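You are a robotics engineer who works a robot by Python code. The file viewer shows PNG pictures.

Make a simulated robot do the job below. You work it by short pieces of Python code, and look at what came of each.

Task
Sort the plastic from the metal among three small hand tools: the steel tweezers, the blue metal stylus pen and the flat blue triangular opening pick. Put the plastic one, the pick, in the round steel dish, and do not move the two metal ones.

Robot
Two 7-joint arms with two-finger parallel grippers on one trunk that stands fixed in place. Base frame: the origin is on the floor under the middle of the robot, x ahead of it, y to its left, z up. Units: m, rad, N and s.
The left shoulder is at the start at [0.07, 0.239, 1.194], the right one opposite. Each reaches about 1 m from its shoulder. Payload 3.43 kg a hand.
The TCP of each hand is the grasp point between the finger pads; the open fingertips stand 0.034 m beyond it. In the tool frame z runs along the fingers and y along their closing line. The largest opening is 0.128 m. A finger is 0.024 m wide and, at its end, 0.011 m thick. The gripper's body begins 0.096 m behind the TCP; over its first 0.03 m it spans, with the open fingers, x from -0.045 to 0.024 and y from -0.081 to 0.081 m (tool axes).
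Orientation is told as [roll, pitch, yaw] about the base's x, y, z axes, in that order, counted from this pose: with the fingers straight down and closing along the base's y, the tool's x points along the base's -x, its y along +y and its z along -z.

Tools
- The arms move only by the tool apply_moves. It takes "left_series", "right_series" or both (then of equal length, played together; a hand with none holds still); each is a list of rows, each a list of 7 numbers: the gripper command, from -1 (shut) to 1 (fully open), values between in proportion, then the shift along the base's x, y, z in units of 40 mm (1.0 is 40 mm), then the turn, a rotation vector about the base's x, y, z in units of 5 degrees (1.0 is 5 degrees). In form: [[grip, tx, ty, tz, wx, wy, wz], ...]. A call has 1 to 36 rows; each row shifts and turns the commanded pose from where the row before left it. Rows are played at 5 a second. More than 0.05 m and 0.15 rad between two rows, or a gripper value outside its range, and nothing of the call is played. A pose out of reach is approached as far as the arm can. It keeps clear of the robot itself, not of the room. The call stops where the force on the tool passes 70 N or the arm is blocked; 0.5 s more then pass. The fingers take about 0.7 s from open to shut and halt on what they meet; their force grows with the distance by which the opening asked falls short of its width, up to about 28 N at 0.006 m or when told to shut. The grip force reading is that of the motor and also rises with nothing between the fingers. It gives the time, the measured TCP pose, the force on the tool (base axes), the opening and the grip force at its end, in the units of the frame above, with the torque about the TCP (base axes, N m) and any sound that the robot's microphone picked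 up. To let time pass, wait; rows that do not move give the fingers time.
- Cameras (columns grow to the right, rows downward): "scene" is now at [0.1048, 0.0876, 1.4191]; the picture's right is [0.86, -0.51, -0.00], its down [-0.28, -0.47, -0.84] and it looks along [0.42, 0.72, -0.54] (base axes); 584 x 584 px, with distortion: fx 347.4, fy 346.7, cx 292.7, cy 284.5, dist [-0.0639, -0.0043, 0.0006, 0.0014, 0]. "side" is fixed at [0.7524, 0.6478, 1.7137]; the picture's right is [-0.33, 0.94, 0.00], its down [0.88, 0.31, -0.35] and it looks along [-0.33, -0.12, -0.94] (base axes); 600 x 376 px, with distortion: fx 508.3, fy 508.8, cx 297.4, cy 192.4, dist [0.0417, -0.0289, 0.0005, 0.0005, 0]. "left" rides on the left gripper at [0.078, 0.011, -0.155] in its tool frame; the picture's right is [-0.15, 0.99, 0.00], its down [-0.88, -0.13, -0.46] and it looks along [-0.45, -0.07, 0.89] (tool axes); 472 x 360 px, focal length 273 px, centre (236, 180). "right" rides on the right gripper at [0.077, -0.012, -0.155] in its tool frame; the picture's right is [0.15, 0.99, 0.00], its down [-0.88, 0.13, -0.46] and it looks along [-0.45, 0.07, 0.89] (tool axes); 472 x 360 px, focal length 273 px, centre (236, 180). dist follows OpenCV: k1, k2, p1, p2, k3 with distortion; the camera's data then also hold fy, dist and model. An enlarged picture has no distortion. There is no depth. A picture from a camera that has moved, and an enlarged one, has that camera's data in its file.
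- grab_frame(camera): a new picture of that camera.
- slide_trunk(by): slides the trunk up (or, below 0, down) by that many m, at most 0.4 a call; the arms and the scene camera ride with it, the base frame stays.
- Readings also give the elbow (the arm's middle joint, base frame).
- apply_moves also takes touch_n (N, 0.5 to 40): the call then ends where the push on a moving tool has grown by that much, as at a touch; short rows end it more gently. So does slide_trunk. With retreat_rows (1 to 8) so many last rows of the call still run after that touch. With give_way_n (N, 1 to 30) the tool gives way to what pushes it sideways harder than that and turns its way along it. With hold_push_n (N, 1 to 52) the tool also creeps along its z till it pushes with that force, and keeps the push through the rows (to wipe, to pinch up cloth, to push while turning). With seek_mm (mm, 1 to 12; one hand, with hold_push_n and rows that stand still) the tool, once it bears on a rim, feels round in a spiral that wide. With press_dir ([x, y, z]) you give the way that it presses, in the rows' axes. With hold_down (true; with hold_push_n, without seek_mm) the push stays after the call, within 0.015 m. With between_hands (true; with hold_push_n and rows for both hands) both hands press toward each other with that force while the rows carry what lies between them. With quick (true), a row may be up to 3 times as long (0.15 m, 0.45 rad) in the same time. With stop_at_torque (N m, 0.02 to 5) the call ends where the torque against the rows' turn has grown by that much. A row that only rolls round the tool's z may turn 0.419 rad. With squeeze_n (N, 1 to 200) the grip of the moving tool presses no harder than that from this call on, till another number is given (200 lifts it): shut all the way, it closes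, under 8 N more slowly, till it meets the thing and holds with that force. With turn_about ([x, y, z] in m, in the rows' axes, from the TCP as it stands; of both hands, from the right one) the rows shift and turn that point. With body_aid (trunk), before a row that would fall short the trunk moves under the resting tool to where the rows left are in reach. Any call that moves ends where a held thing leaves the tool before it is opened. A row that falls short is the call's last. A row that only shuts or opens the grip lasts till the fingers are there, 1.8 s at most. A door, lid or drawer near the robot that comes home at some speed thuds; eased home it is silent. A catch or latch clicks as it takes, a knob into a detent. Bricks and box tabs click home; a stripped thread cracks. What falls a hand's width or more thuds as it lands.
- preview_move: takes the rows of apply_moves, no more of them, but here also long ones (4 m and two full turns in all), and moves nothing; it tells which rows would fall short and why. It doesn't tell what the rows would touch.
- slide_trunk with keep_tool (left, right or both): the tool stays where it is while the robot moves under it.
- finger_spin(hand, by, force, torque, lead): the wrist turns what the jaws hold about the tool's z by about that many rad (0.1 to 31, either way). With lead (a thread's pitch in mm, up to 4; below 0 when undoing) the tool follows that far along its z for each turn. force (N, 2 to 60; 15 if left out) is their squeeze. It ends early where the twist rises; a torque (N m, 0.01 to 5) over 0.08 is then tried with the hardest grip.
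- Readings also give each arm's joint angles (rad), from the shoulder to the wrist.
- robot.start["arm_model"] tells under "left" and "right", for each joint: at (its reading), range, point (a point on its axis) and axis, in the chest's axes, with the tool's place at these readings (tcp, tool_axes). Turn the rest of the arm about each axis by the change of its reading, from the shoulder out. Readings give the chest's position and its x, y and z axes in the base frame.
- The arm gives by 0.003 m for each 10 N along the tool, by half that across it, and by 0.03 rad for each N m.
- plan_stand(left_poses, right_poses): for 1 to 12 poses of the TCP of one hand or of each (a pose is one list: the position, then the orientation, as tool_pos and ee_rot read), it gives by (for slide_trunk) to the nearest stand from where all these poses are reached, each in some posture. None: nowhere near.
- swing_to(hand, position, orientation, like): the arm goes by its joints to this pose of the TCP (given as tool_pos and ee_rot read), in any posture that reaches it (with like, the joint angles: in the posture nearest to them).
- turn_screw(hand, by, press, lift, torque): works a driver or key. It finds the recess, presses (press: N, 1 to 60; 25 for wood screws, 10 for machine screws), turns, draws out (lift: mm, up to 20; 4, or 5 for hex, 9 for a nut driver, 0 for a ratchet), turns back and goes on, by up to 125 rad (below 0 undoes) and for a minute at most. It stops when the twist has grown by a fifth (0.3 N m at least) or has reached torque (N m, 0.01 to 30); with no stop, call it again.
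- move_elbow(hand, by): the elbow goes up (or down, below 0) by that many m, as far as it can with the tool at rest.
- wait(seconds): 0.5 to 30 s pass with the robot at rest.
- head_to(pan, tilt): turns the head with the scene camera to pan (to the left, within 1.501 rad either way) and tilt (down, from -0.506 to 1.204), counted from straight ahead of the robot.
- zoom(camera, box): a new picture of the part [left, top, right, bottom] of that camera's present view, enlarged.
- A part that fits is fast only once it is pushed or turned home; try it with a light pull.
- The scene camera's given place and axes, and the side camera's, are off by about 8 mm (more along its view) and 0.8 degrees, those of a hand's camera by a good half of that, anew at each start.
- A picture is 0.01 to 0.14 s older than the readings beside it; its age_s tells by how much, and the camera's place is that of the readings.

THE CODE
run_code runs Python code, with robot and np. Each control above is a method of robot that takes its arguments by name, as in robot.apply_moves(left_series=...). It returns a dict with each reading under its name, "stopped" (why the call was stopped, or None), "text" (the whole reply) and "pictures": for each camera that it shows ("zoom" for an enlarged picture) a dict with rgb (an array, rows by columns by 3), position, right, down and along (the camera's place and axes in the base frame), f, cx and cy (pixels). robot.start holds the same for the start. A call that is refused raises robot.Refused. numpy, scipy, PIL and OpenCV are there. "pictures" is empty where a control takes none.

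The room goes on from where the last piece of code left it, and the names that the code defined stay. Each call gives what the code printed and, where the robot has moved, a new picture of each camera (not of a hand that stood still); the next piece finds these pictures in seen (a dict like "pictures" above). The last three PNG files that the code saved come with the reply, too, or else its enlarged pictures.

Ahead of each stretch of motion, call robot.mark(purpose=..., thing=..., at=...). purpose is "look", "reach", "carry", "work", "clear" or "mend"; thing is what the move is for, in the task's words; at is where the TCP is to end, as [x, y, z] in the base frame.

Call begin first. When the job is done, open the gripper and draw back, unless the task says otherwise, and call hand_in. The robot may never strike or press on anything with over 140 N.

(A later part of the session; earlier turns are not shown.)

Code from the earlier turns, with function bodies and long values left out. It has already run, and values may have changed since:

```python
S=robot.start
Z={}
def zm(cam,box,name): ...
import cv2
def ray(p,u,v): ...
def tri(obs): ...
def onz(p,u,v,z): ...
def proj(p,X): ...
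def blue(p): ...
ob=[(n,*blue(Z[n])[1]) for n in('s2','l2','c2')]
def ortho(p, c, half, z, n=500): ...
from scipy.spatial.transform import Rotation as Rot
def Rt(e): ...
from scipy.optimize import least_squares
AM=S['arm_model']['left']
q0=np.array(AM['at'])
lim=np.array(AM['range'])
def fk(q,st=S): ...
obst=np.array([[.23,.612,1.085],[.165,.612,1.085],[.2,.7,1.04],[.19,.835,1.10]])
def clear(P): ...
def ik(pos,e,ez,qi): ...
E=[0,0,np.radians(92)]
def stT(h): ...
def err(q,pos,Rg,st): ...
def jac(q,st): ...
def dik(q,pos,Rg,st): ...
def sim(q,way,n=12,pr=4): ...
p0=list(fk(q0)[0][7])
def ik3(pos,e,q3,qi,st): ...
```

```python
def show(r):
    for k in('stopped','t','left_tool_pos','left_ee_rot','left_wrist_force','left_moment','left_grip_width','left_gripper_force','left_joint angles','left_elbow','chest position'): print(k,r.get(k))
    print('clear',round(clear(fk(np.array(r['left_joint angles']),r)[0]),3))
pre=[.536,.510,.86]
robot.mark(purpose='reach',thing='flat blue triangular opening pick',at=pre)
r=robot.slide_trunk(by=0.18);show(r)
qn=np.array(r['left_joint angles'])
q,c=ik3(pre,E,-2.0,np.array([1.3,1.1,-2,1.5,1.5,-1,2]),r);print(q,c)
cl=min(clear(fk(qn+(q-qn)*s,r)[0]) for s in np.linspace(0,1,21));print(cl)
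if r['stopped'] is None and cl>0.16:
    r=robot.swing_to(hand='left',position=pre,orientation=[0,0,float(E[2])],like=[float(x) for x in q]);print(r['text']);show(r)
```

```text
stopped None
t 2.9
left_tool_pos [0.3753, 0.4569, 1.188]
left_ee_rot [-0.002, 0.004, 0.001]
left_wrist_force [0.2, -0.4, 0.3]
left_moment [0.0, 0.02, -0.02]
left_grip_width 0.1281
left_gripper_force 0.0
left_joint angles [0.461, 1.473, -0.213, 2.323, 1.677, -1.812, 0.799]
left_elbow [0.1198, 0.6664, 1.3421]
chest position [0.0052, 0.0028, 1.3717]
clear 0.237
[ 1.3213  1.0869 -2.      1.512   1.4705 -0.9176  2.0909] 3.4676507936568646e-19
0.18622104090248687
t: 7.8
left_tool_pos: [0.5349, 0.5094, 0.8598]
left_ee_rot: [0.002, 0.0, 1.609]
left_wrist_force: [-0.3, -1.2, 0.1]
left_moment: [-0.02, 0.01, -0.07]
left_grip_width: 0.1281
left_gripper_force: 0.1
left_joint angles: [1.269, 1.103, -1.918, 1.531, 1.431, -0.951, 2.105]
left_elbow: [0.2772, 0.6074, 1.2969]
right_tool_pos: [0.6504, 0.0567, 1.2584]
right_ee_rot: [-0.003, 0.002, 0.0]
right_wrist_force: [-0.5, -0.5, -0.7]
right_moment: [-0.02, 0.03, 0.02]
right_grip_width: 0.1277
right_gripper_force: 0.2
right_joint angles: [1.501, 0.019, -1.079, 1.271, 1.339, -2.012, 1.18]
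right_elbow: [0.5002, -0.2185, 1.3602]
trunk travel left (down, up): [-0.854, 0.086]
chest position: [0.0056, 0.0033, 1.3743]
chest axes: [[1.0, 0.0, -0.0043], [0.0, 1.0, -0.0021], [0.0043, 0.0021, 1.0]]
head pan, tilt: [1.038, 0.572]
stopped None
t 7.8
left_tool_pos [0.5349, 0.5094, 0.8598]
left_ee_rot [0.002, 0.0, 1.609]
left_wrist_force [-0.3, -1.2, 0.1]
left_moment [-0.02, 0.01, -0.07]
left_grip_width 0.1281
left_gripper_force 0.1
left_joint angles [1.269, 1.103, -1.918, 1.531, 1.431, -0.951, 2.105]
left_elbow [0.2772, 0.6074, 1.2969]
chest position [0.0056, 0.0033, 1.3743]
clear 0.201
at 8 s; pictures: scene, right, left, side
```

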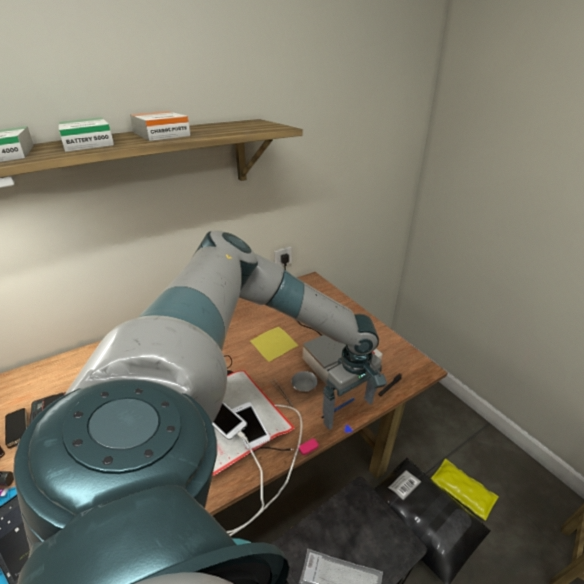

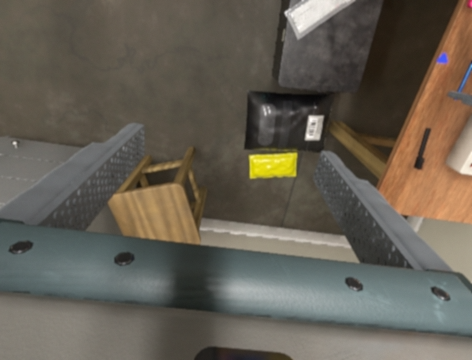

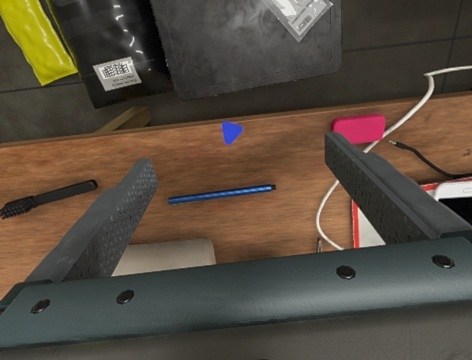

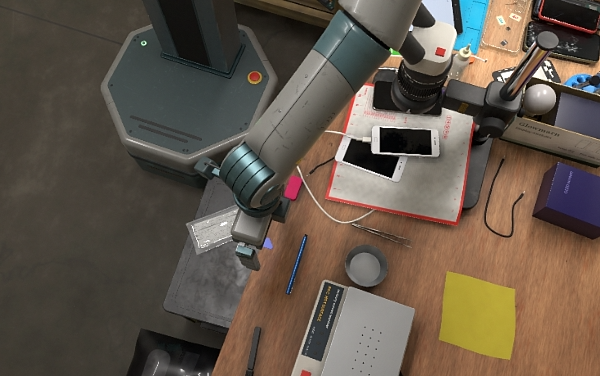

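```python
r1=r
zm('left',[202,103,262,163],'l6')
zm('left',[160,150,290,240],'l7')
zm('scene',[315,385,380,450],'c7')
c6=blue(Z['l6'])[1]
print(tri([ob[1],('l6',*c6)]))
# correct hand camera by fingertip offset (pure shift), then triangulate
def corr(p,st,off=np.array([0.0043,-0.001,0])):
    q=dict(p);q['position']=p['position']+Rt(st['left_ee_rot'])@off;return q
Z['l2c']=corr(Z['l2'],S);Z['l6c']=corr(Z['l6'],r1)
print(tri([('l2c',*ob[1][1:]),('l6c',*c6)]))
for z in(.75,.755,.76,.765,.77):print(z,onz(Z['l6c'],*c6,z),onz(Z['l2c'],*ob[1][1:],z))
```

```text
l6 (360, 472, 3) {'position': array([0.527 , 0.432 , 1.0144]), 'right': array([-0.9939,  0.1103,  0.0008]), 'down': array([0.0986, 0.8851, 0.4549]), 'along': array([ 0.0495,  0.4522, -0.8905]), 'f': 1637.5, 'cx': 260.0, 'cy': 462.0, 'age_s': 0.022}
l7 (360, 472, 3) {'position': array([0.527 , 0.432 , 1.0144]), 'right': array([-0.9939,  0.1103,  0.0008]), 'down': array([0.0986, 0.8851, 0.4549]), 'along': array([ 0.0495,  0.4522, -0.8905]), 'f': 990.9, 'cx': 275.9, 'cy': 125.5, 'age_s': 0.022}
c7 (584, 584, 3) {'position': array([0.1066, 0.0879, 1.5995]), 'right': array([ 0.8616, -0.5076, -0.0026]), 'down': array([-0.2783, -0.4681, -0.8387]), 'along': array([ 0.4245,  0.7234, -0.5445]), 'f': 2999.0, 'cx': -187.8, 'cy': -874.0, 'age_s': 0.031}
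(array([0.5404, 0.5094, 0.7598]), [0.0003, 0.0003])
(array([0.5423, 0.509 , 0.749 ]), [0.0008, 0.0008])
0.75 [0.5419 0.5078 0.75  ] [0.5421 0.5097 0.75  ]
0.755 [0.5417 0.5063 0.755 ] [0.5391 0.5091 0.755 ]
0.76 [0.5414 0.5048 0.76  ] [0.5361 0.5086 0.76  ]
0.765 [0.5412 0.5033 0.765 ] [0.5331 0.5081 0.765 ]
0.77 [0.5409 0.5018 0.77  ] [0.5301 0.5076 0.77  ]
at 8 s; pictures: l6.png, l7.png, c7.png
```

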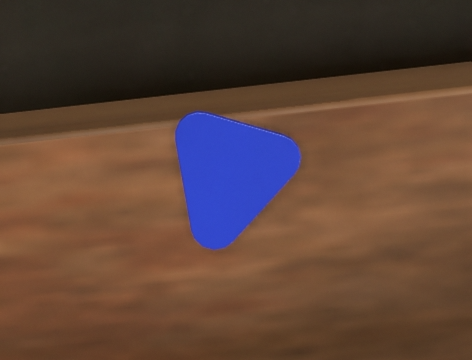

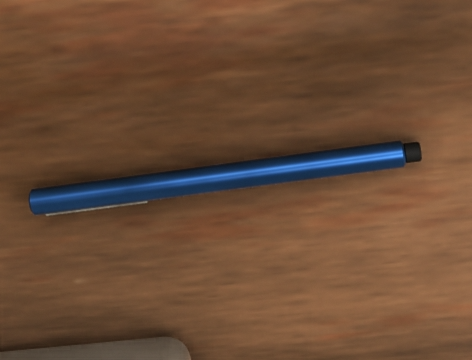

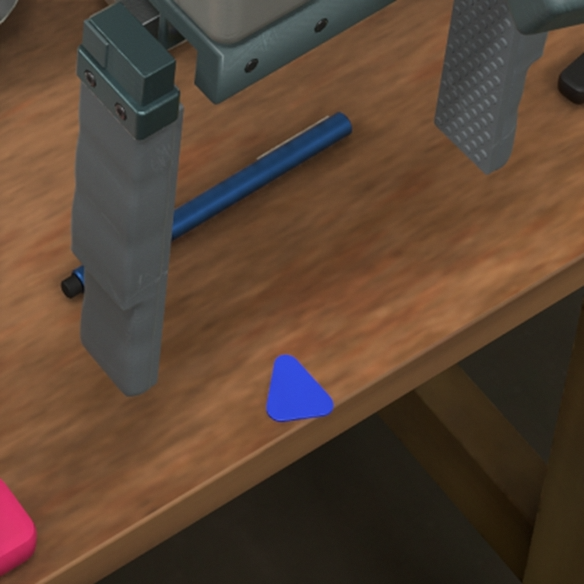

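```python
def G(w): return float(np.clip(2*w/0.128-1,-1,1))
def line(st,to,n,w0,w1,e=None,ease=True):
    d=np.array(to)-np.array(st['left_tool_pos'])
    rv=np.zeros(3) if e is None else Rot.from_matrix(Rt(e)@Rt(st['left_ee_rot']).T).as_rotvec()
    s=np.linspace(0,1,n+1);f=(1-np.cos(np.pi*s))/2 if ease else s
    return [[G(w0+(w1-w0)*s[i+1])]+[float(x) for x in np.r_[d*(f[i+1]-f[i])/.04,np.degrees(rv)*(f[i+1]-f[i])/5]] for i in range(n)]
robot.mark(purpose='reach',thing='flat blue triangular opening pick',at=[.5395,.508,.787])
r=robot.apply_moves(left_series=line(r,[.5395,.508,.802],6,.128,.036,E));show(r);r2=r
zm('left',[195,120,285,200],'l8')
zm('scene',[330,405,366,441],'c8')
```

```text
stopped None
t 9.4
left_tool_pos [0.5401, 0.5094, 0.8008]
left_ee_rot [0.001, 0.001, 1.605]
left_wrist_force [-0.2, -0.6, 0.4]
left_moment [0.02, 0.01, -0.02]
left_grip_width 0.0359
left_gripper_force 0.2
left_joint angles [1.154, 1.021, -1.904, 1.389, 1.442, -0.855, 2.059]
left_elbow [0.2962, 0.5875, 1.2656]
chest position [0.0058, 0.0033, 1.3743]
clear 0.18
l8 (360, 472, 3) {'position': array([0.5303, 0.4314, 0.956 ]), 'right': array([-0.9936,  0.1131, -0.0005]), 'down': array([0.1005, 0.8849, 0.4546]), 'along': array([ 0.0517,  0.4517, -0.8907]), 'f': 1228.2, 'cx': 218.0, 'cy': 270.0, 'age_s': 0.035}
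c8 (584, 584, 3) {'position': array([0.1068, 0.0878, 1.5995]), 'right': array([ 0.8616, -0.5076, -0.0027]), 'down': array([-0.2784, -0.468 , -0.8387]), 'along': array([ 0.4245,  0.7234, -0.5446]), 'f': 4594.2, 'cx': -448.0, 'cy': -1565.3, 'age_s': 0.044}
at 9 s; pictures: scene, left, side, l8.png, c8.png
```

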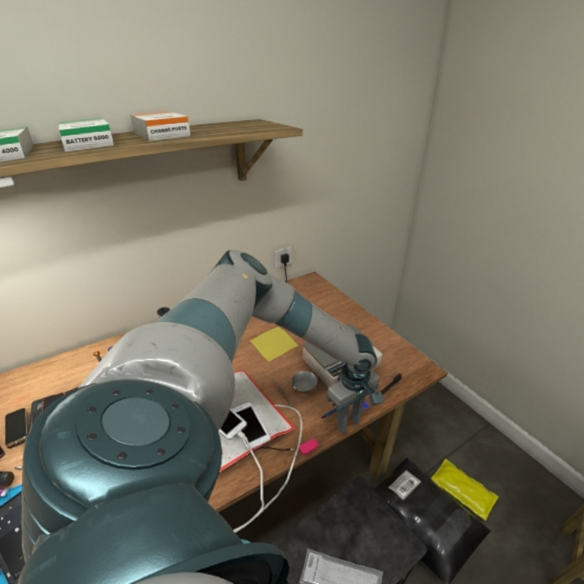

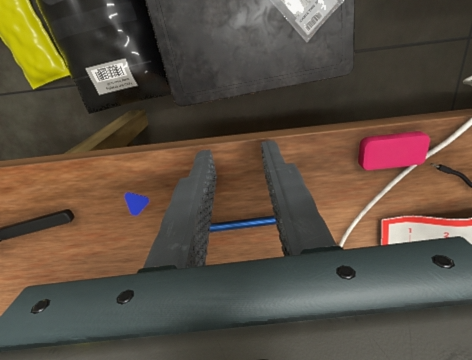

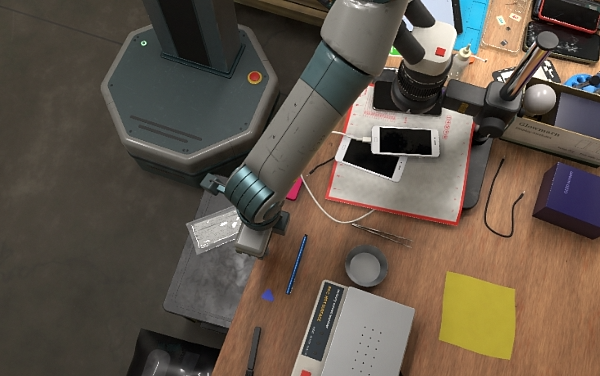

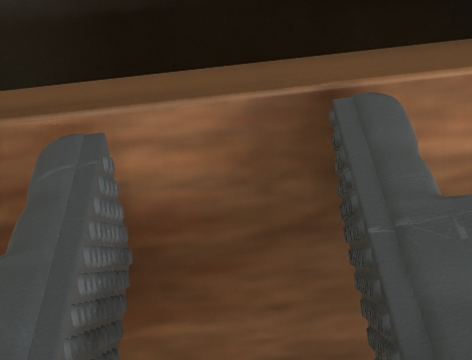

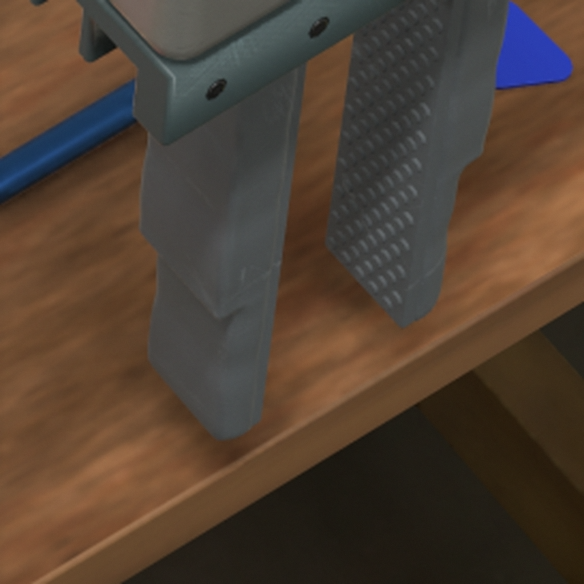

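```python
print(r['text'])
zm('left',[106,174,166,234],'l9')
zm('side',[235,265,315,345],'s9')
zm('left',[0,130,200,290],'l10')
Z['l9c']=corr(Z['l9'],r2)
def shape(p,z):
    cn,cc=blue(p);c=onz(p,*cc,z)
    P=np.array([onz(p,a,b,z) for a,b in cn])[:,:2]
    M=cv2.moments((P*1000).astype('f4'));c[:2]=[M['m10']/M['m00']/1000,M['m01']/M['m00']/1000];P=P-c[:2]
    ang=np.radians(np.arange(0,360,1));h=(P@np.array([np.cos(ang),np.sin(ang)])).max(0)
    mi=[i for i in range(360) if h[i]==min(np.take(h,range(i-30,i+31),mode='wrap'))]
    print(c,' sides',[(i,round(float(h[i]),4),round(float(h[(i+180)%360]),4)) for i in mi])
    return c
for z in(.75,.755,.76):shape(Z['l9c'],z);shape(Z['l6c'],z)
print('brush',onz(corr(Z['l10'],r2),165,190,.76))
```

```text
t: 9.4
left_tool_pos: [0.5401, 0.5094, 0.8008]
left_ee_rot: [0.001, 0.001, 1.605]
left_wrist_force: [-0.2, -0.6, 0.4]
left_moment: [0.02, 0.01, -0.02]
left_grip_width: 0.0359
left_gripper_force: 0.2
left_joint angles: [1.154, 1.021, -1.904, 1.389, 1.442, -0.855, 2.059]
left_elbow: [0.2962, 0.5875, 1.2656]
right_tool_pos: [0.6504, 0.0567, 1.2584]
right_ee_rot: [-0.003, 0.002, 0.0]
right_wrist_force: [-0.3, -0.3, 0.4]
right_moment: [0.03, 0.04, -0.01]
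right_grip_width: 0.1277
right_gripper_force: 0.2
right_joint angles: [1.501, 0.019, -1.079, 1.271, 1.339, -2.012, 1.18]
right_elbow: [0.5002, -0.2185, 1.3602]
left joints allow a turn about the tool's z of: [5.061, -0.873]
trunk travel left (down, up): [-0.854, 0.086]
chest position: [0.0058, 0.0033, 1.3743]
chest axes: [[1.0, 0.0, -0.0044], [0.0, 1.0, -0.0021], [0.0044, 0.0021, 1.0]]
head pan, tilt: [1.038, 0.572]
l9 (360, 472, 3) {'position': array([0.5303, 0.4314, 0.956 ]), 'right': array([-0.9936,  0.1131, -0.0005]), 'down': array([0.1005, 0.8849, 0.4546]), 'along': array([ 0.0517,  0.4517, -0.8907]), 'f': 1637.5, 'cx': 836.0, 'cy': 36.0, 'age_s': 0.035}
s9 (377, 600, 3) {'position': array([0.7524, 0.6478, 1.7137]), 'right': array([-0.329 ,  0.9443,  0.    ]), 'down': array([ 0.8834,  0.3078, -0.3533]), 'along': array([-0.3336, -0.1162, -0.9355]), 'f': 2408.1, 'cx': 405.7, 'cy': -343.1, 'age_s': 0.032}
l10 (360, 472, 3) {'position': array([0.5303, 0.4314, 0.956 ]), 'right': array([-0.9936,  0.1131, -0.0005]), 'down': array([0.1005, 0.8849, 0.4546]), 'along': array([ 0.0517,  0.4517, -0.8907]), 'f': 614.1, 'cx': 531.0, 'cy': 112.5, 'age_s': 0.035}
[0.634  0.5444 0.75  ]  sides [(1, 0.0081, 0.0122), (132, 0.008, 0.0121), (247, 0.0093, 0.0135)]
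[0.542  0.5081 0.75  ]  sides [(2, 0.008, 0.0121), (132, 0.008, 0.0121), (247, 0.0091, 0.0134)]
[0.6315 0.5416 0.755 ]  sides [(1, 0.0079, 0.0119), (132, 0.0078, 0.0118), (247, 0.0091, 0.0132)]
[0.5417 0.5065 0.755 ]  sides [(2, 0.0078, 0.0118), (132, 0.0079, 0.0119), (247, 0.0089, 0.0131)]
[0.6291 0.5387 0.76  ]  sides [(1, 0.0077, 0.0116), (132, 0.0077, 0.0115), (247, 0.0088, 0.0129)]
[0.5415 0.505  0.76  ]  sides [(2, 0.0077, 0.0116), (132, 0.0077, 0.0117), (247, 0.0088, 0.0129)]
brush [0.6859 0.5438 0.76  ]
at 9 s; pictures: l9.png, s9.png, l10.png
```

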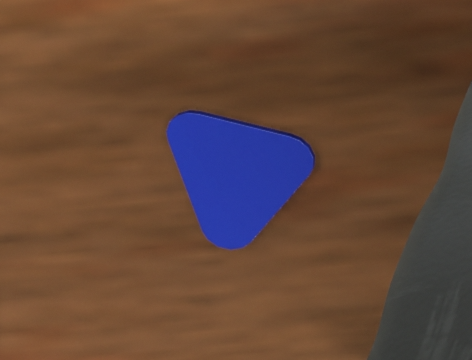

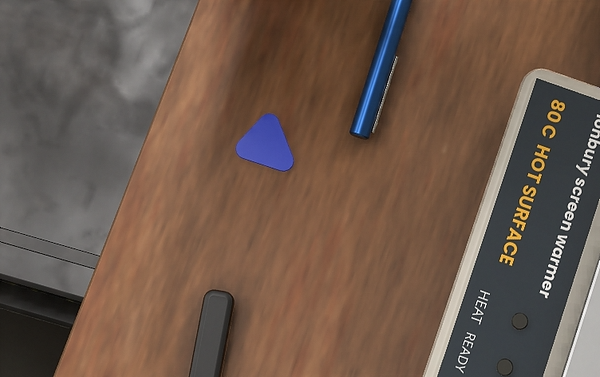

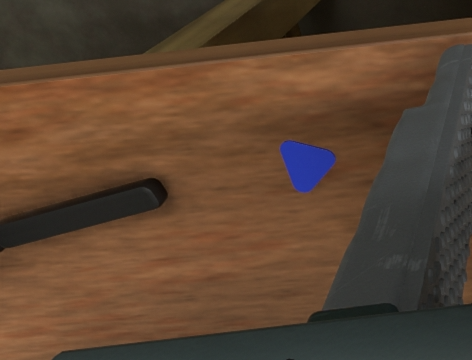

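```python
robot.mark(purpose='reach',thing='flat blue triangular opening pick',at=[.629,.540,.79])
rows=line(r,[.629,.540,.803],6,.036,.036,E)
for row,dz in zip(rows,[.006,.005,.001,-.001,-.005,-.006]): row[3]+=dz/.04
r=robot.apply_moves(left_series=rows);show(r);r3=r
zm('left',[195,120,285,200],'l11')
zm('scene',[348,385,384,421],'c11')
Z['l11c']=corr(Z['l11'],r3)
for z in(.75,.755,.76):shape(Z['l11c'],z)
print(tri([('l9c',*blue(Z['l9'])[1]),('l11c',*blue(Z['l11'])[1])]))
```

```text
stopped None
t 11.2
left_tool_pos [0.6304, 0.5394, 0.8043]
left_ee_rot [0.002, 0.001, 1.605]
left_wrist_force [0.7, 0.5, -0.1]
left_moment [0.02, 0.02, 0.01]
left_grip_width 0.0359
left_gripper_force 0.1
left_joint angles [1.141, 0.84, -1.813, 0.951, 1.665, -0.944, 1.721]
left_elbow [0.3484, 0.5376, 1.2383]
chest position [0.0076, 0.0027, 1.374]
clear 0.209
l11 (360, 472, 3) {'position': array([0.6221, 0.4606, 0.96  ]), 'right': array([-0.9935,  0.1139,  0.0003]), 'down': array([0.1018, 0.8855, 0.4534]), 'along': array([ 0.0513,  0.4504, -0.8914]), 'f': 1228.2, 'cx': 218.0, 'cy': 270.0, 'age_s': 0.043}
c11 (584, 584, 3) {'position': array([0.1073, 0.0877, 1.5999]), 'right': array([ 0.8616, -0.5076, -0.0031]), 'down': array([-0.2787, -0.4679, -0.8387]), 'along': array([ 0.4243,  0.7235, -0.5446]), 'f': 4594.2, 'cx': -686.8, 'cy': -1294.5, 'age_s': 0.052}
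[0.6357 0.5441 0.75  ]  sides [(1, 0.008, 0.012), (132, 0.008, 0.0121), (247, 0.0091, 0.0134)]
[0.6354 0.542  0.755 ]  sides [(1, 0.0078, 0.0117), (132, 0.0078, 0.0118), (247, 0.0089, 0.0131)]
[0.6351 0.5399 0.76  ]  sides [(1, 0.0076, 0.0114), (132, 0.0076, 0.0115), (247, 0.0087, 0.0127)]
(array([0.6358, 0.5457, 0.7465]), [0.0004, 0.0004])
at 11 s; pictures: scene, left, side, l11.png, c11.png
```

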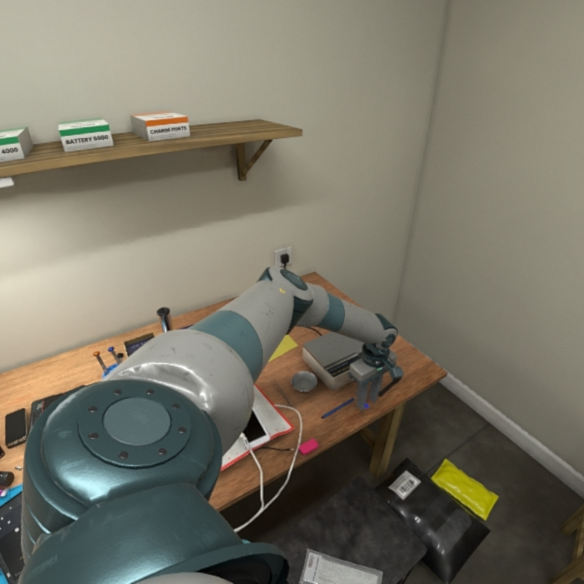

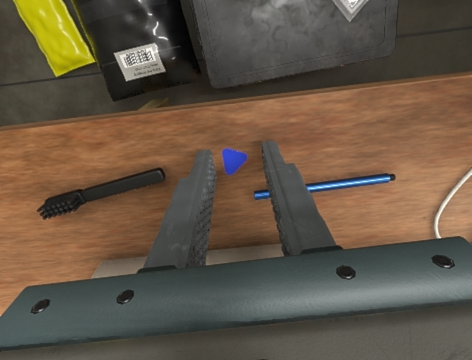

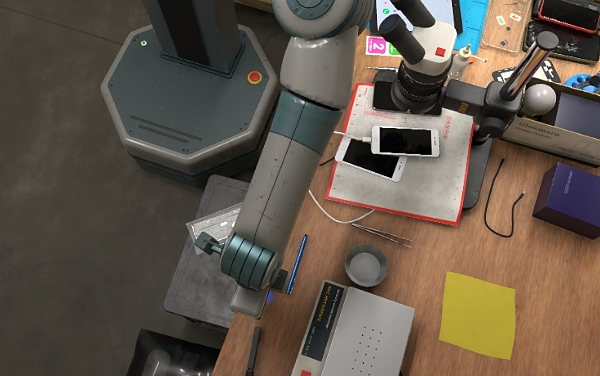

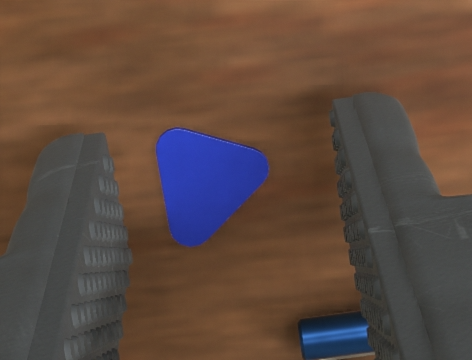

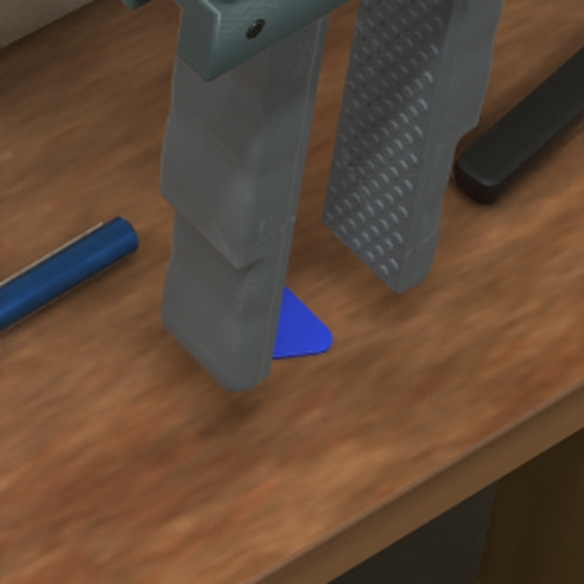

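```python
robot.mark(purpose='reach',thing='flat blue triangular opening pick',at=[.6337,.543,.784])
E=[0,0,np.radians(91.5)]
rows=line(r,[.6337,.543,.794],3,.036,.036,E,ease=False)+[[G(.036),0,0,-.0015/.04,0,0,0]]*12
r=robot.apply_moves(left_series=rows,touch_n=3);show(r);r4=r
zm('left',[195,120,285,200],'l12')
zm('scene',[348,385,384,421],'c12')
Z['l12c']=corr(Z['l12'],r4)
shape(Z['l12c'],r['left_tool_pos'][2]-.033)
```

```text
stopped stopped in row 12 (left hand): the force on the tool changed by as much as was asked; the commanded pose now lies on the row's line, as far along as the tool got
t 14.1
left_tool_pos [0.6321, 0.5426, 0.7843]
left_ee_rot [-0.003, -0.002, 1.595]
left_wrist_force [-0.5, 1.0, 0.8]
left_moment [0.05, 0.07, 0.03]
left_grip_width 0.0359
left_gripper_force 0.0
left_joint angles [1.098, 0.798, -1.791, 0.86, 1.679, -0.927, 1.662]
left_elbow [0.3523, 0.5247, 1.2203]
chest position [0.0075, 0.003, 1.374]
clear 0.205
l12 (360, 472, 3) {'position': array([0.6218, 0.4639, 0.9387]), 'right': array([-0.9928,  0.1201,  0.0003]), 'down': array([0.1068, 0.882 , 0.459 ]), 'along': array([ 0.0549,  0.4557, -0.8885]), 'f': 1228.2, 'cx': 218.0, 'cy': 270.0, 'age_s': 0.032}
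c12 (584, 584, 3) {'position': array([0.1072, 0.0879, 1.5999]), 'right': array([ 0.8616, -0.5075, -0.0029]), 'down': array([-0.2786, -0.4681, -0.8386]), 'along': array([ 0.4243,  0.7234, -0.5447]), 'f': 4594.2, 'cx': -686.8, 'cy': -1294.5, 'age_s': 0.042}
[0.6331 0.5432 0.7513]  sides [(2, 0.0079, 0.0119), (132, 0.0079, 0.0119), (247, 0.009, 0.0132)]
at 14 s; pictures: scene, left, side, l12.png, c12.png
```

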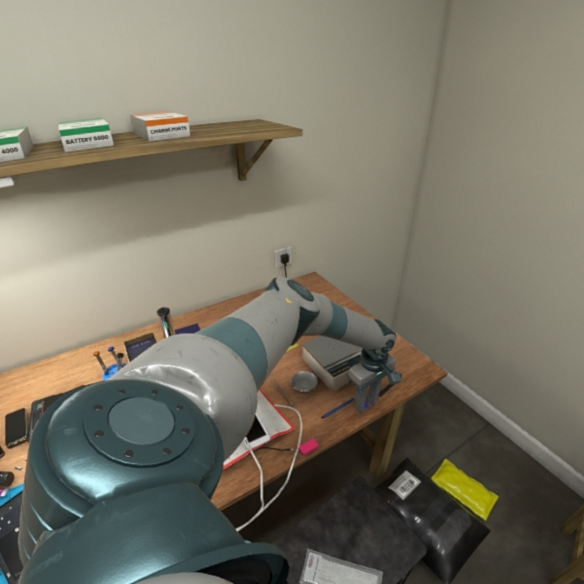

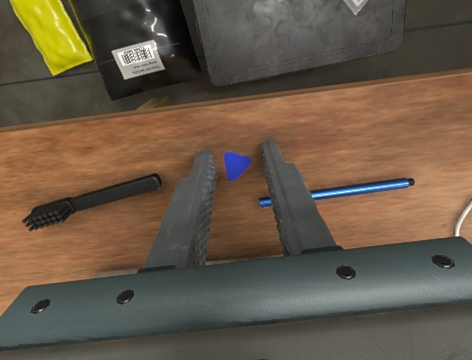

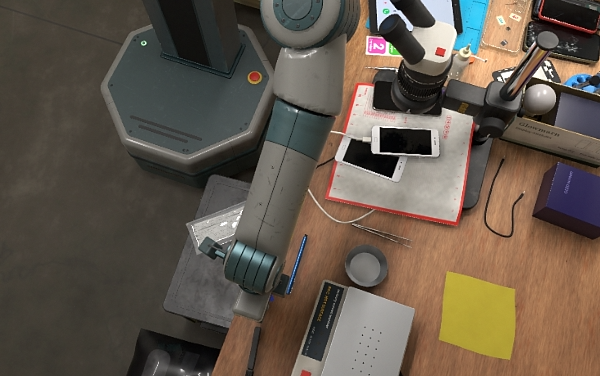

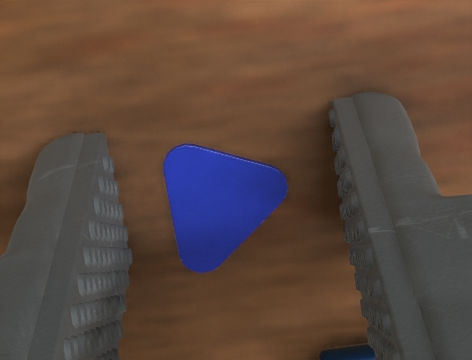

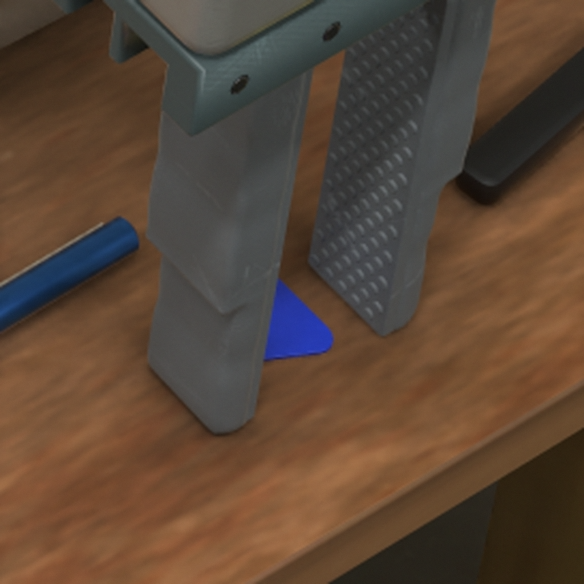

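```python
robot.mark(purpose='reach',thing='flat blue triangular opening pick',at=[.632,.5426,.784])
r=robot.apply_moves(left_series=[[-1,0,0,-.0004/.04,0,0,0]]+[[-1,0,0,0,0,0,0]]*4,squeeze_n=7);show(r);r5=r
zm('left',[195,120,285,200],'l13')
zm('scene',[348,385,384,421],'c13')
```

```text
stopped None
t 16.5
left_tool_pos [0.6325, 0.5439, 0.784]
left_ee_rot [-0.003, -0.002, 1.595]
left_wrist_force [-0.8, -0.3, 2.7]
left_moment [-0.07, 0.07, -0.01]
left_grip_width 0.0198
left_gripper_force 7.7
left_joint angles [1.096, 0.794, -1.785, 0.85, 1.682, -0.93, 1.653]
left_elbow [0.3525, 0.5222, 1.2218]
chest position [0.0054, 0.0021, 1.3744]
clear 0.205
l13 (360, 472, 3) {'position': array([0.6243, 0.4648, 0.9397]), 'right': array([-0.9925,  0.122 ,  0.0007]), 'down': array([0.1087, 0.8819, 0.4586]), 'along': array([ 0.0554,  0.4553, -0.8886]), 'f': 1228.2, 'cx': 218.0, 'cy': 270.0, 'age_s': 0.021}
c13 (584, 584, 3) {'position': array([0.1067, 0.0873, 1.6   ]), 'right': array([ 0.8616, -0.5076, -0.0028]), 'down': array([-0.2783, -0.4677, -0.8389]), 'along': array([ 0.4245,  0.7236, -0.5443]), 'f': 4594.2, 'cx': -686.8, 'cy': -1294.5, 'age_s': 0.03}
at 17 s; pictures: scene, left, side, l13.png, c13.png
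```

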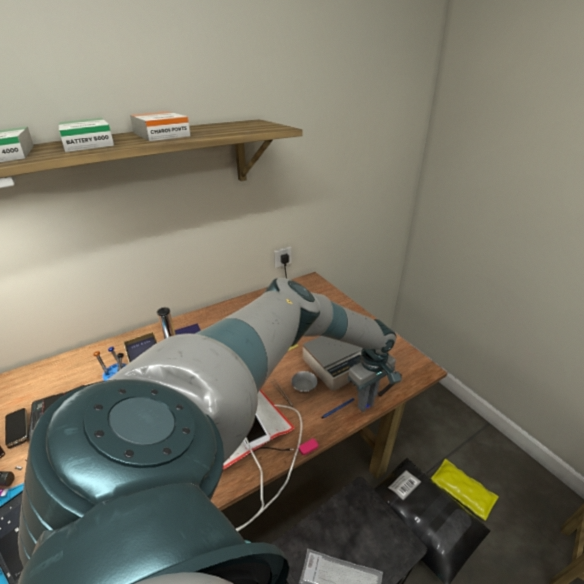

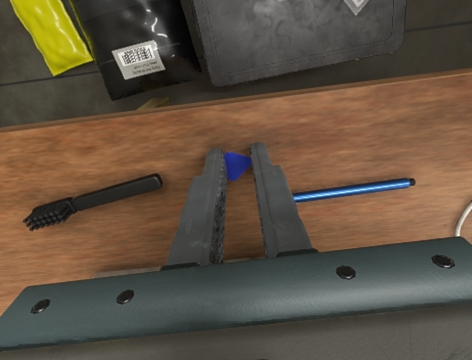

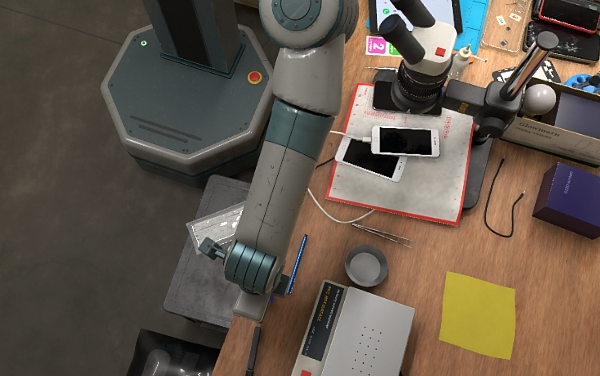

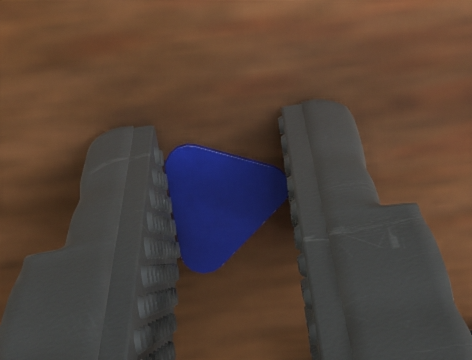

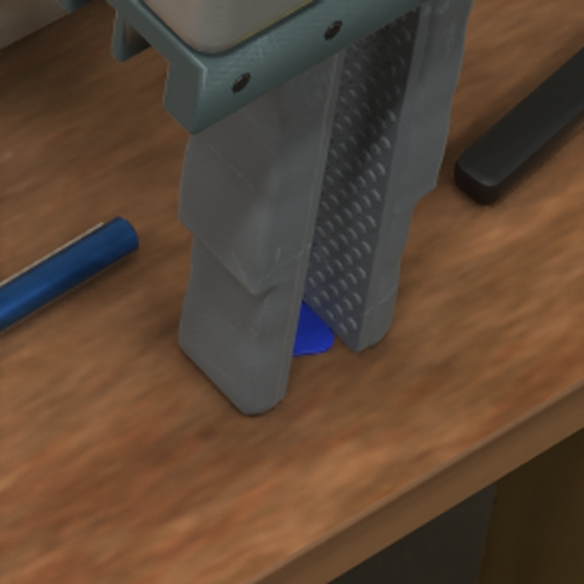

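```python
b=np.array([.634,.5435,.751])-onz(Z['s9'],*blue(Z['s9'])[1],.751) if abs(blue(Z['s9'])[1][0]-266)<10 else None
print(b, np.array([.5415,.5078,.751])-onz(Z['s2'],*ob[0][1:],.751))
print('floor',onz(Z['s3'],300,201,.752),onz(Z['s3'],372,201,.752))
for z in(.77,.775):print('rim',onz(Z['s3'],306.5,191,z),onz(Z['s3'],408,191,z))
print('warmer',onz(Z['s3'],105,258,.81),onz(Z['s3'],226,291,.825),onz(Z['s3'],480,376,.825))
_=sim(np.array(r['left_joint angles']),[[.6325,.544,.784,91.5,.181],[.625,.546,.835,91.5,.181],[.535,.60,.84,91.5,.181],[.522,.702,.835,91.5,.181],[.522,.702,.79,91.5,.181]],pr=6)
```

```text
[ 0.0114 -0.0004  0.    ] [0.012  0.0001 0.    ]
floor [0.512 0.701 0.752] [0.5024 0.7286 0.752 ]
rim [0.5118 0.7013 0.77  ] [0.4985 0.7395 0.77  ]
rim [0.5131 0.701  0.775 ] [0.4998 0.739  0.775 ]
warmer [0.5717 0.6344 0.81  ] [0.5716 0.6807 0.825 ] [0.5707 0.7775 0.825 ]
   [0.629 0.545 0.809] [0.349 0.534 1.235] 0.207 [ 1.13  0.83 -1.79  0.91  1.67 -0.96  1.68]
   [0.625 0.546 0.835] [0.341 0.55  1.254] 0.212 [ 1.18  0.88 -1.8   1.    1.65 -0.99  1.73]
   [0.58  0.573 0.838] [0.303 0.584 1.268] 0.194 [ 1.17  1.   -1.82  1.15  1.61 -0.95  1.75]
   [0.535 0.6   0.84 ] [0.266 0.61  1.28 ] 0.18 [ 1.16  1.11 -1.83  1.25  1.59 -0.92  1.76]
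   [0.528 0.651 0.838] [0.26  0.612 1.275] 0.174 [ 1.13  1.12 -1.81  1.11  1.69 -0.92  1.57]
   [0.522 0.702 0.835] [0.261 0.608 1.265] 0.168 [ 1.08  1.1  -1.77  0.93  1.8  -0.93  1.37]
   [0.522 0.702 0.812] [0.27  0.598 1.248] 0.155 [ 1.03  1.06 -1.76  0.85  1.83 -0.91  1.32]
   [0.522 0.702 0.79 ] [0.278 0.586 1.23 ] 0.143 [ 0.99  1.01 -1.74  0.76  1.87 -0.89  1.27]
at 17 s; pictures: none, as the robot has not moved
```

```python
from scipy.interpolate import PchipInterpolator
robot.mark(purpose='carry',thing='flat blue triangular opening pick',at=[.523,.701,.79])
W=np.array([r['left_tool_pos'],[.6325,.544,.80],[.615,.552,.83],[.55,.60,.842],[.527,.66,.838],[.523,.701,.828]])
u=np.r_[0,np.cumsum(np.linalg.norm(np.diff(W,axis=0),axis=1))];f=PchipInterpolator(u/u[-1],W)
n=18;Pp=f((1-np.cos(np.pi*np.linspace(0,1,n+1)))/2)
rows=[[-1]+[float(x) for x in d/.04]+[0,0,0] for d in np.diff(Pp,axis=0)]
pv=robot.preview_move(left_series=rows)['text'];print(pv)
if 'every row is in reach' in pv:
    r=robot.apply_moves(left_series=rows);show(r);r6=r
    zm('left',[160,95,320,225],'l14')
    zm('scene',[282,355,328,401],'c14')
```

```text
every row is in reach
stopped None
t 20.6
left_tool_pos [0.5235, 0.6999, 0.8289]
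left_ee_rot [-0.004, 0.0, 1.595]
left_wrist_force [0.3, -0.2, 0.6]
left_moment [0.01, 0.0, -0.02]
left_grip_width 0.0198
left_gripper_force 7.7
left_joint angles [1.061, 1.121, -1.74, 0.967, 1.763, -0.922, 1.398]
left_elbow [0.2546, 0.6096, 1.2643]
chest position [0.005, 0.0033, 1.3757]
clear 0.166
l14 (360, 472, 3) {'position': array([0.5127, 0.6207, 0.9837]), 'right': array([-0.9925,  0.1224, -0.0049]), 'down': array([0.1067, 0.8827, 0.4575]), 'along': array([ 0.0603,  0.4535, -0.8892]), 'f': 755.8, 'cx': 224.9, 'cy': 235.4, 'age_s': 0.032}
c14 (584, 584, 3) {'position': array([0.1065, 0.0885, 1.5995]), 'right': array([ 0.8616, -0.5076, -0.0024]), 'down': array([-0.2782, -0.4684, -0.8386]), 'along': array([ 0.4246,  0.7232, -0.5448]), 'f': 4336.8, 'cx': 138.0, 'cy': -883.4, 'age_s': 0.041}
at 21 s; pictures: scene, left, side, l14.png, c14.png
```

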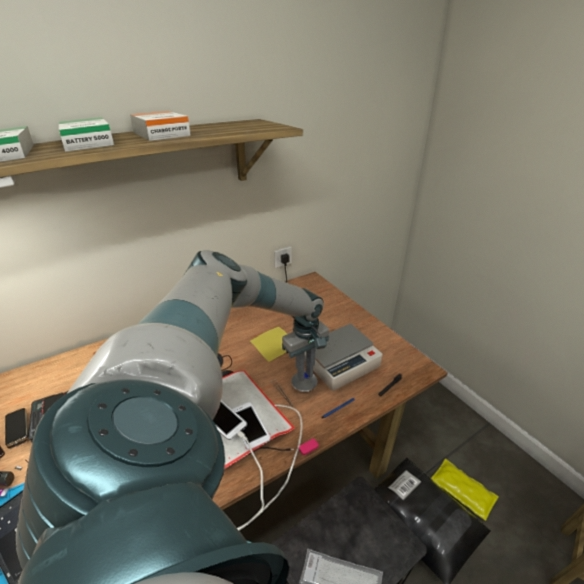

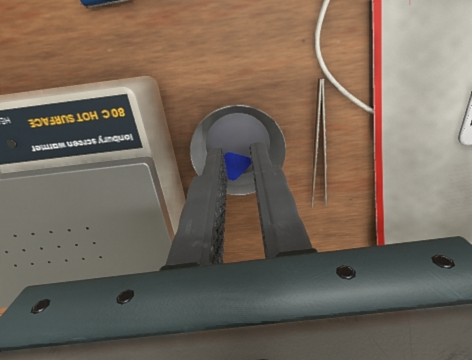

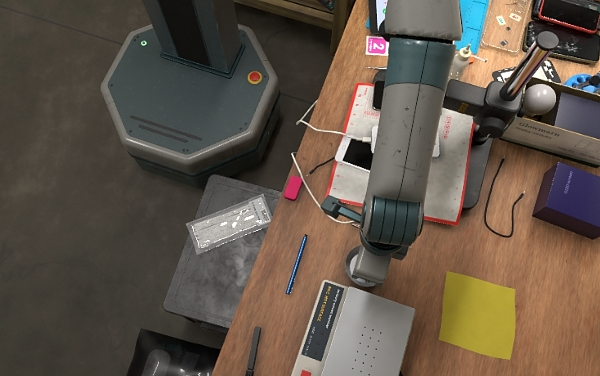

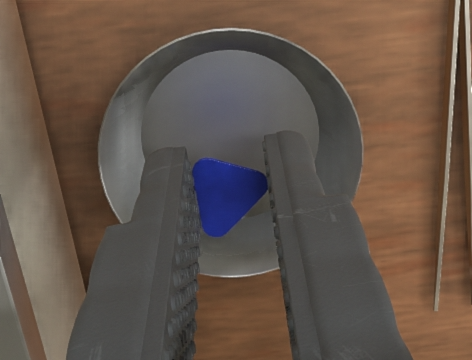

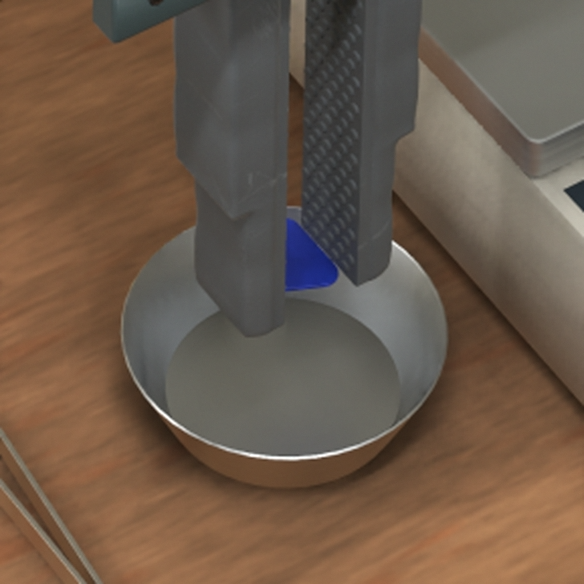

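```python
p=corr(Z['l14'],r6)
def circ(px,z):
    P=np.array([onz(p,u,v,z)[:2] for u,v in px]);A=np.c_[2*P,np.ones(len(P))];s=np.linalg.lstsq(A,(P**2).sum(1),rcond=None)[0]
    return s[:2],np.sqrt(s[2]+s[:2]@s[:2])
for z in(.77,.773,.776):print(z,circ([(230,28),(98,158),(363,155),(235,277),(140,62),(325,65)],z))
print(circ([(230,49),(141,130),(319,130),(170,71),(292,72)],.752))
shape(p,r6['left_tool_pos'][2]-.033)
```

```text
0.77 (array([0.5236, 0.701 ]), np.float64(0.040092506764791376))
0.773 (array([0.5235, 0.6998]), np.float64(0.03952968379329348))
0.776 (array([0.5233, 0.6986]), np.float64(0.03896686082180142))
(array([0.5235, 0.6996]), np.float64(0.028769686032933478))
[0.5255 0.6998 0.7959]  sides [(1, 0.0072, 0.0101), (135, 0.0081, 0.0114), (245, 0.0094, 0.013)]
at 21 s; pictures: none, as the robot has not moved
```

```python
robot.mark(purpose='carry',thing='flat blue triangular opening pick',at=[.5235,.700,.7875])
rows=line(r,[.5235,.700,.7875],9,0,0)
r=robot.apply_moves(left_series=rows,touch_n=3);show(r);r7=r
zm('left',[160,95,320,225],'l15')
zm('scene',[282,355,328,401],'c15')
```

```text
stopped stopped in row 9 (left hand): the force on the tool changed by as much as was asked; the commanded pose now lies on the row's line, as far along as the tool got
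t 23.4
left_tool_pos [0.5229, 0.6989, 0.7873]
left_ee_rot [-0.003, 0.0, 1.595]
left_wrist_force [0.0, -0.2, 1.6]
left_moment [-0.01, 0.01, -0.02]
left_grip_width 0.0198
left_gripper_force 8.0
left_joint angles [0.988, 1.035, -1.742, 0.822, 1.843, -0.873, 1.311]
left_elbow [0.2744, 0.5919, 1.2389]
chest position [0.0056, 0.0038, 1.376]
clear 0.145
l15 (360, 472, 3) {'position': array([0.5135, 0.6216, 0.9437]), 'right': array([-0.9926,  0.1209, -0.0026]), 'down': array([0.1062, 0.8825, 0.4583]), 'along': array([ 0.0577,  0.4546, -0.8888]), 'f': 755.8, 'cx': 224.9, 'cy': 235.4, 'age_s': 0.036}
c15 (584, 584, 3) {'position': array([0.1066, 0.0885, 1.6007]), 'right': array([ 0.8616, -0.5076, -0.0024]), 'down': array([-0.2783, -0.4684, -0.8386]), 'along': array([ 0.4245,  0.7232, -0.5448]), 'f': 4336.8, 'cx': 138.0, 'cy': -883.4, 'age_s': 0.045}
at 23 s; pictures: scene, left, side, l15.png, c15.png
```

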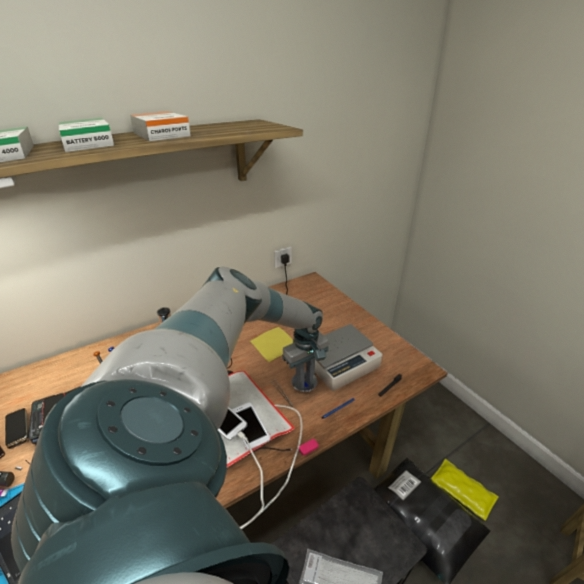

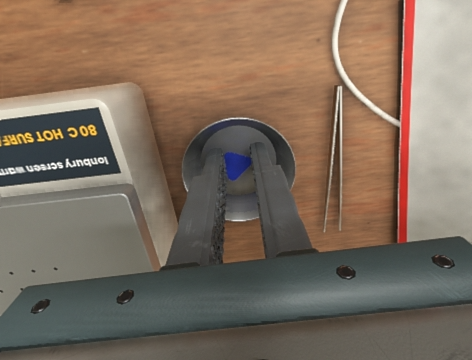

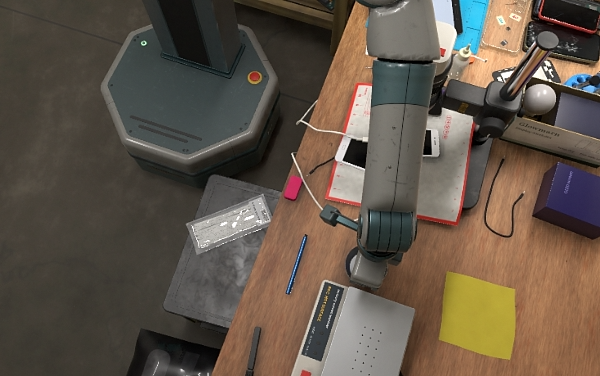

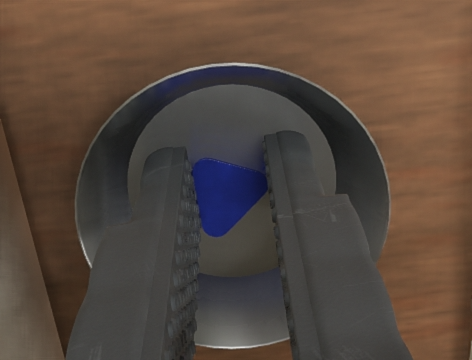

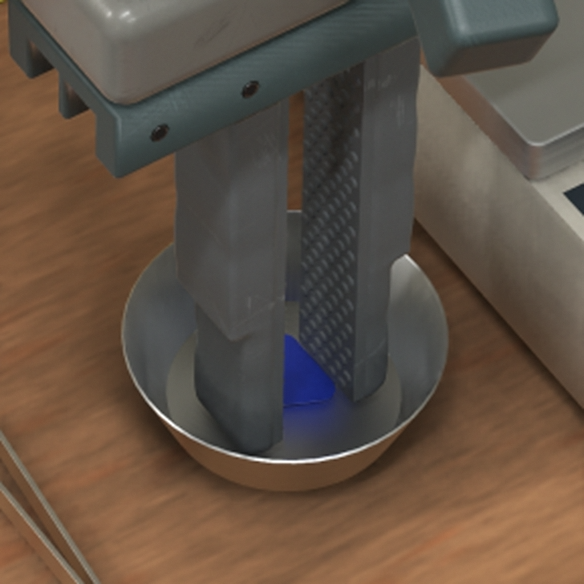

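```python
robot.mark(purpose='clear',thing='flat blue triangular opening pick',at=[.503,.619,.958])
def row(w,dx=0,dy=0,dz=0):return [G(w),dx/.04,dy/.04,dz/.04,0,0,0]
rows=[row(.026,dz=.001),row(.026),row(.026),row(.026,dz=.005),row(.026,dz=.014),row(.026,dz=.022),row(.026,dz=.026),
      row(.045,-.002,-.008,.028),row(.07,-.004,-.016,.026),row(.10,-.005,-.02,.022),row(.128,-.005,-.02,.016),row(.128,-.003,-.012,.008),row(.128,-.001,-.004,.003)]
r=robot.apply_moves(left_series=rows);show(r)
zm('scene',[262,350,362,450],'c16')
zm('left',[180,130,320,270],'l16')
zm('side',[265,200,425,320],'s16')
```

```text
stopped None
t 26.5
left_tool_pos [0.5043, 0.6211, 0.9581]
left_ee_rot [-0.004, 0.0, 1.595]
left_wrist_force [-0.4, -0.7, -0.6]
left_moment [0.0, 0.04, -0.01]
left_grip_width 0.1281
left_gripper_force 0.1
left_joint angles [1.319, 1.342, -1.749, 1.536, 1.517, -1.14, 1.806]
left_elbow [0.1928, 0.6495, 1.3363]
chest position [0.0054, 0.0036, 1.3762]
clear 0.221
c16 (584, 584, 3) {'position': array([0.1062, 0.0883, 1.6009]), 'right': array([ 0.8616, -0.5076, -0.0023]), 'down': array([-0.2781, -0.4683, -0.8387]), 'along': array([ 0.4246,  0.7232, -0.5446]), 'f': 1973.9, 'cx': 180.8, 'cy': -374.0, 'age_s': 0.047}
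l16 (360, 472, 3) {'position': array([0.4949, 0.5429, 1.1131]), 'right': array([-0.9925,  0.1219, -0.003 ]), 'down': array([0.1069, 0.882 , 0.459 ]), 'along': array([ 0.0585,  0.4552, -0.8884]), 'f': 701.8, 'cx': 200.0, 'cy': 128.6, 'age_s': 0.038}
s16 (377, 600, 3) {'position': array([0.7524, 0.6478, 1.7137]), 'right': array([-0.329 ,  0.9443,  0.    ]), 'down': array([ 0.8834,  0.3078, -0.3533]), 'along': array([-0.3336, -0.1162, -0.9355]), 'f': 1601.6, 'cx': 150.4, 'cy': -24.0, 'age_s': 0.036}
at 26 s; pictures: scene, left, side, c16.png, l16.png, s16.png
```

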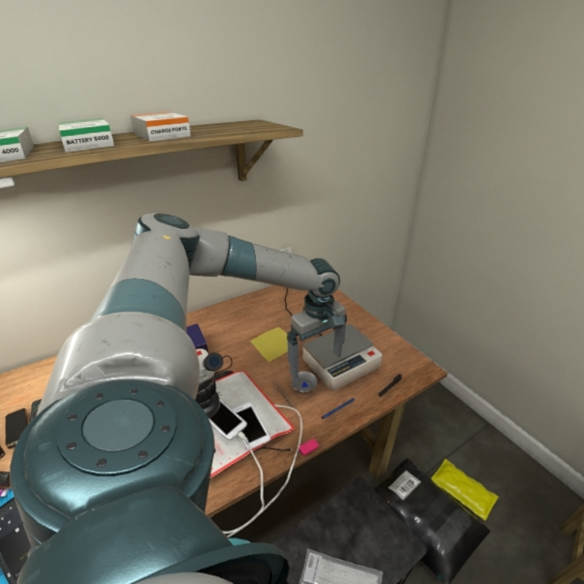

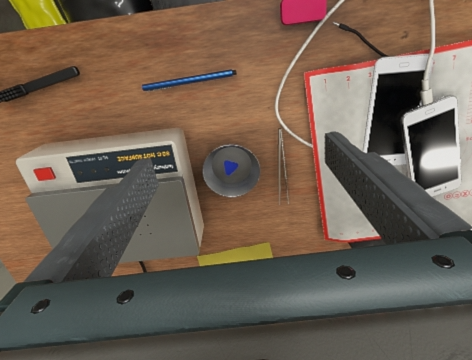

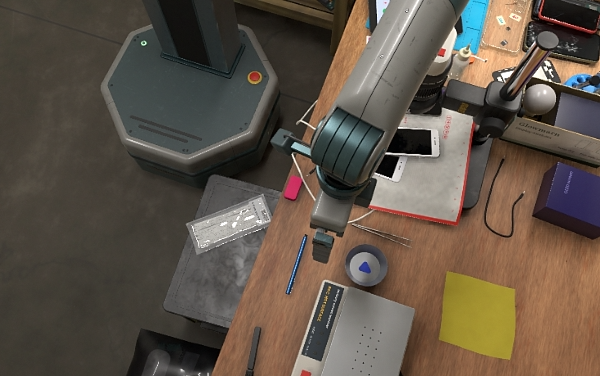

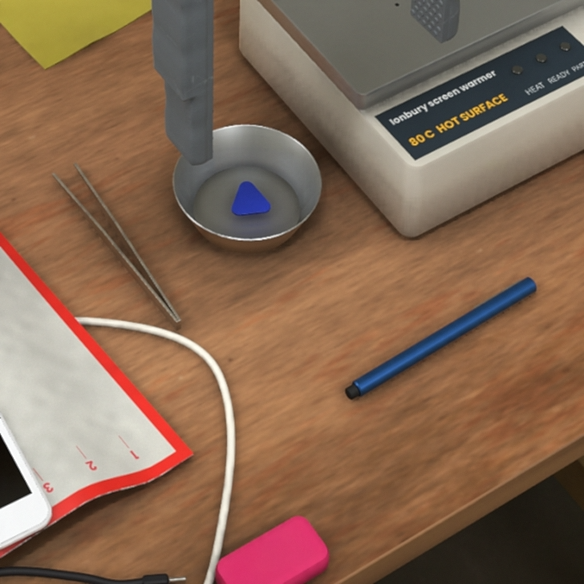

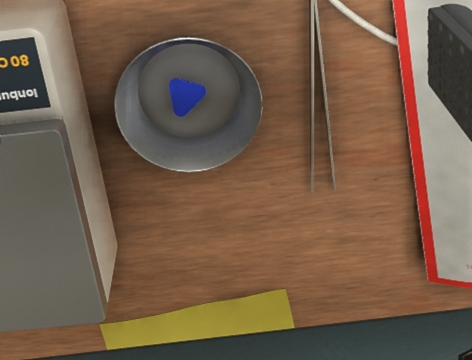

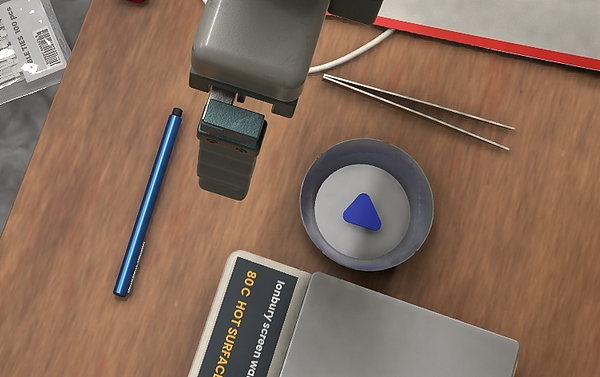

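Request:
hand_in()

```text
Handed in.
```

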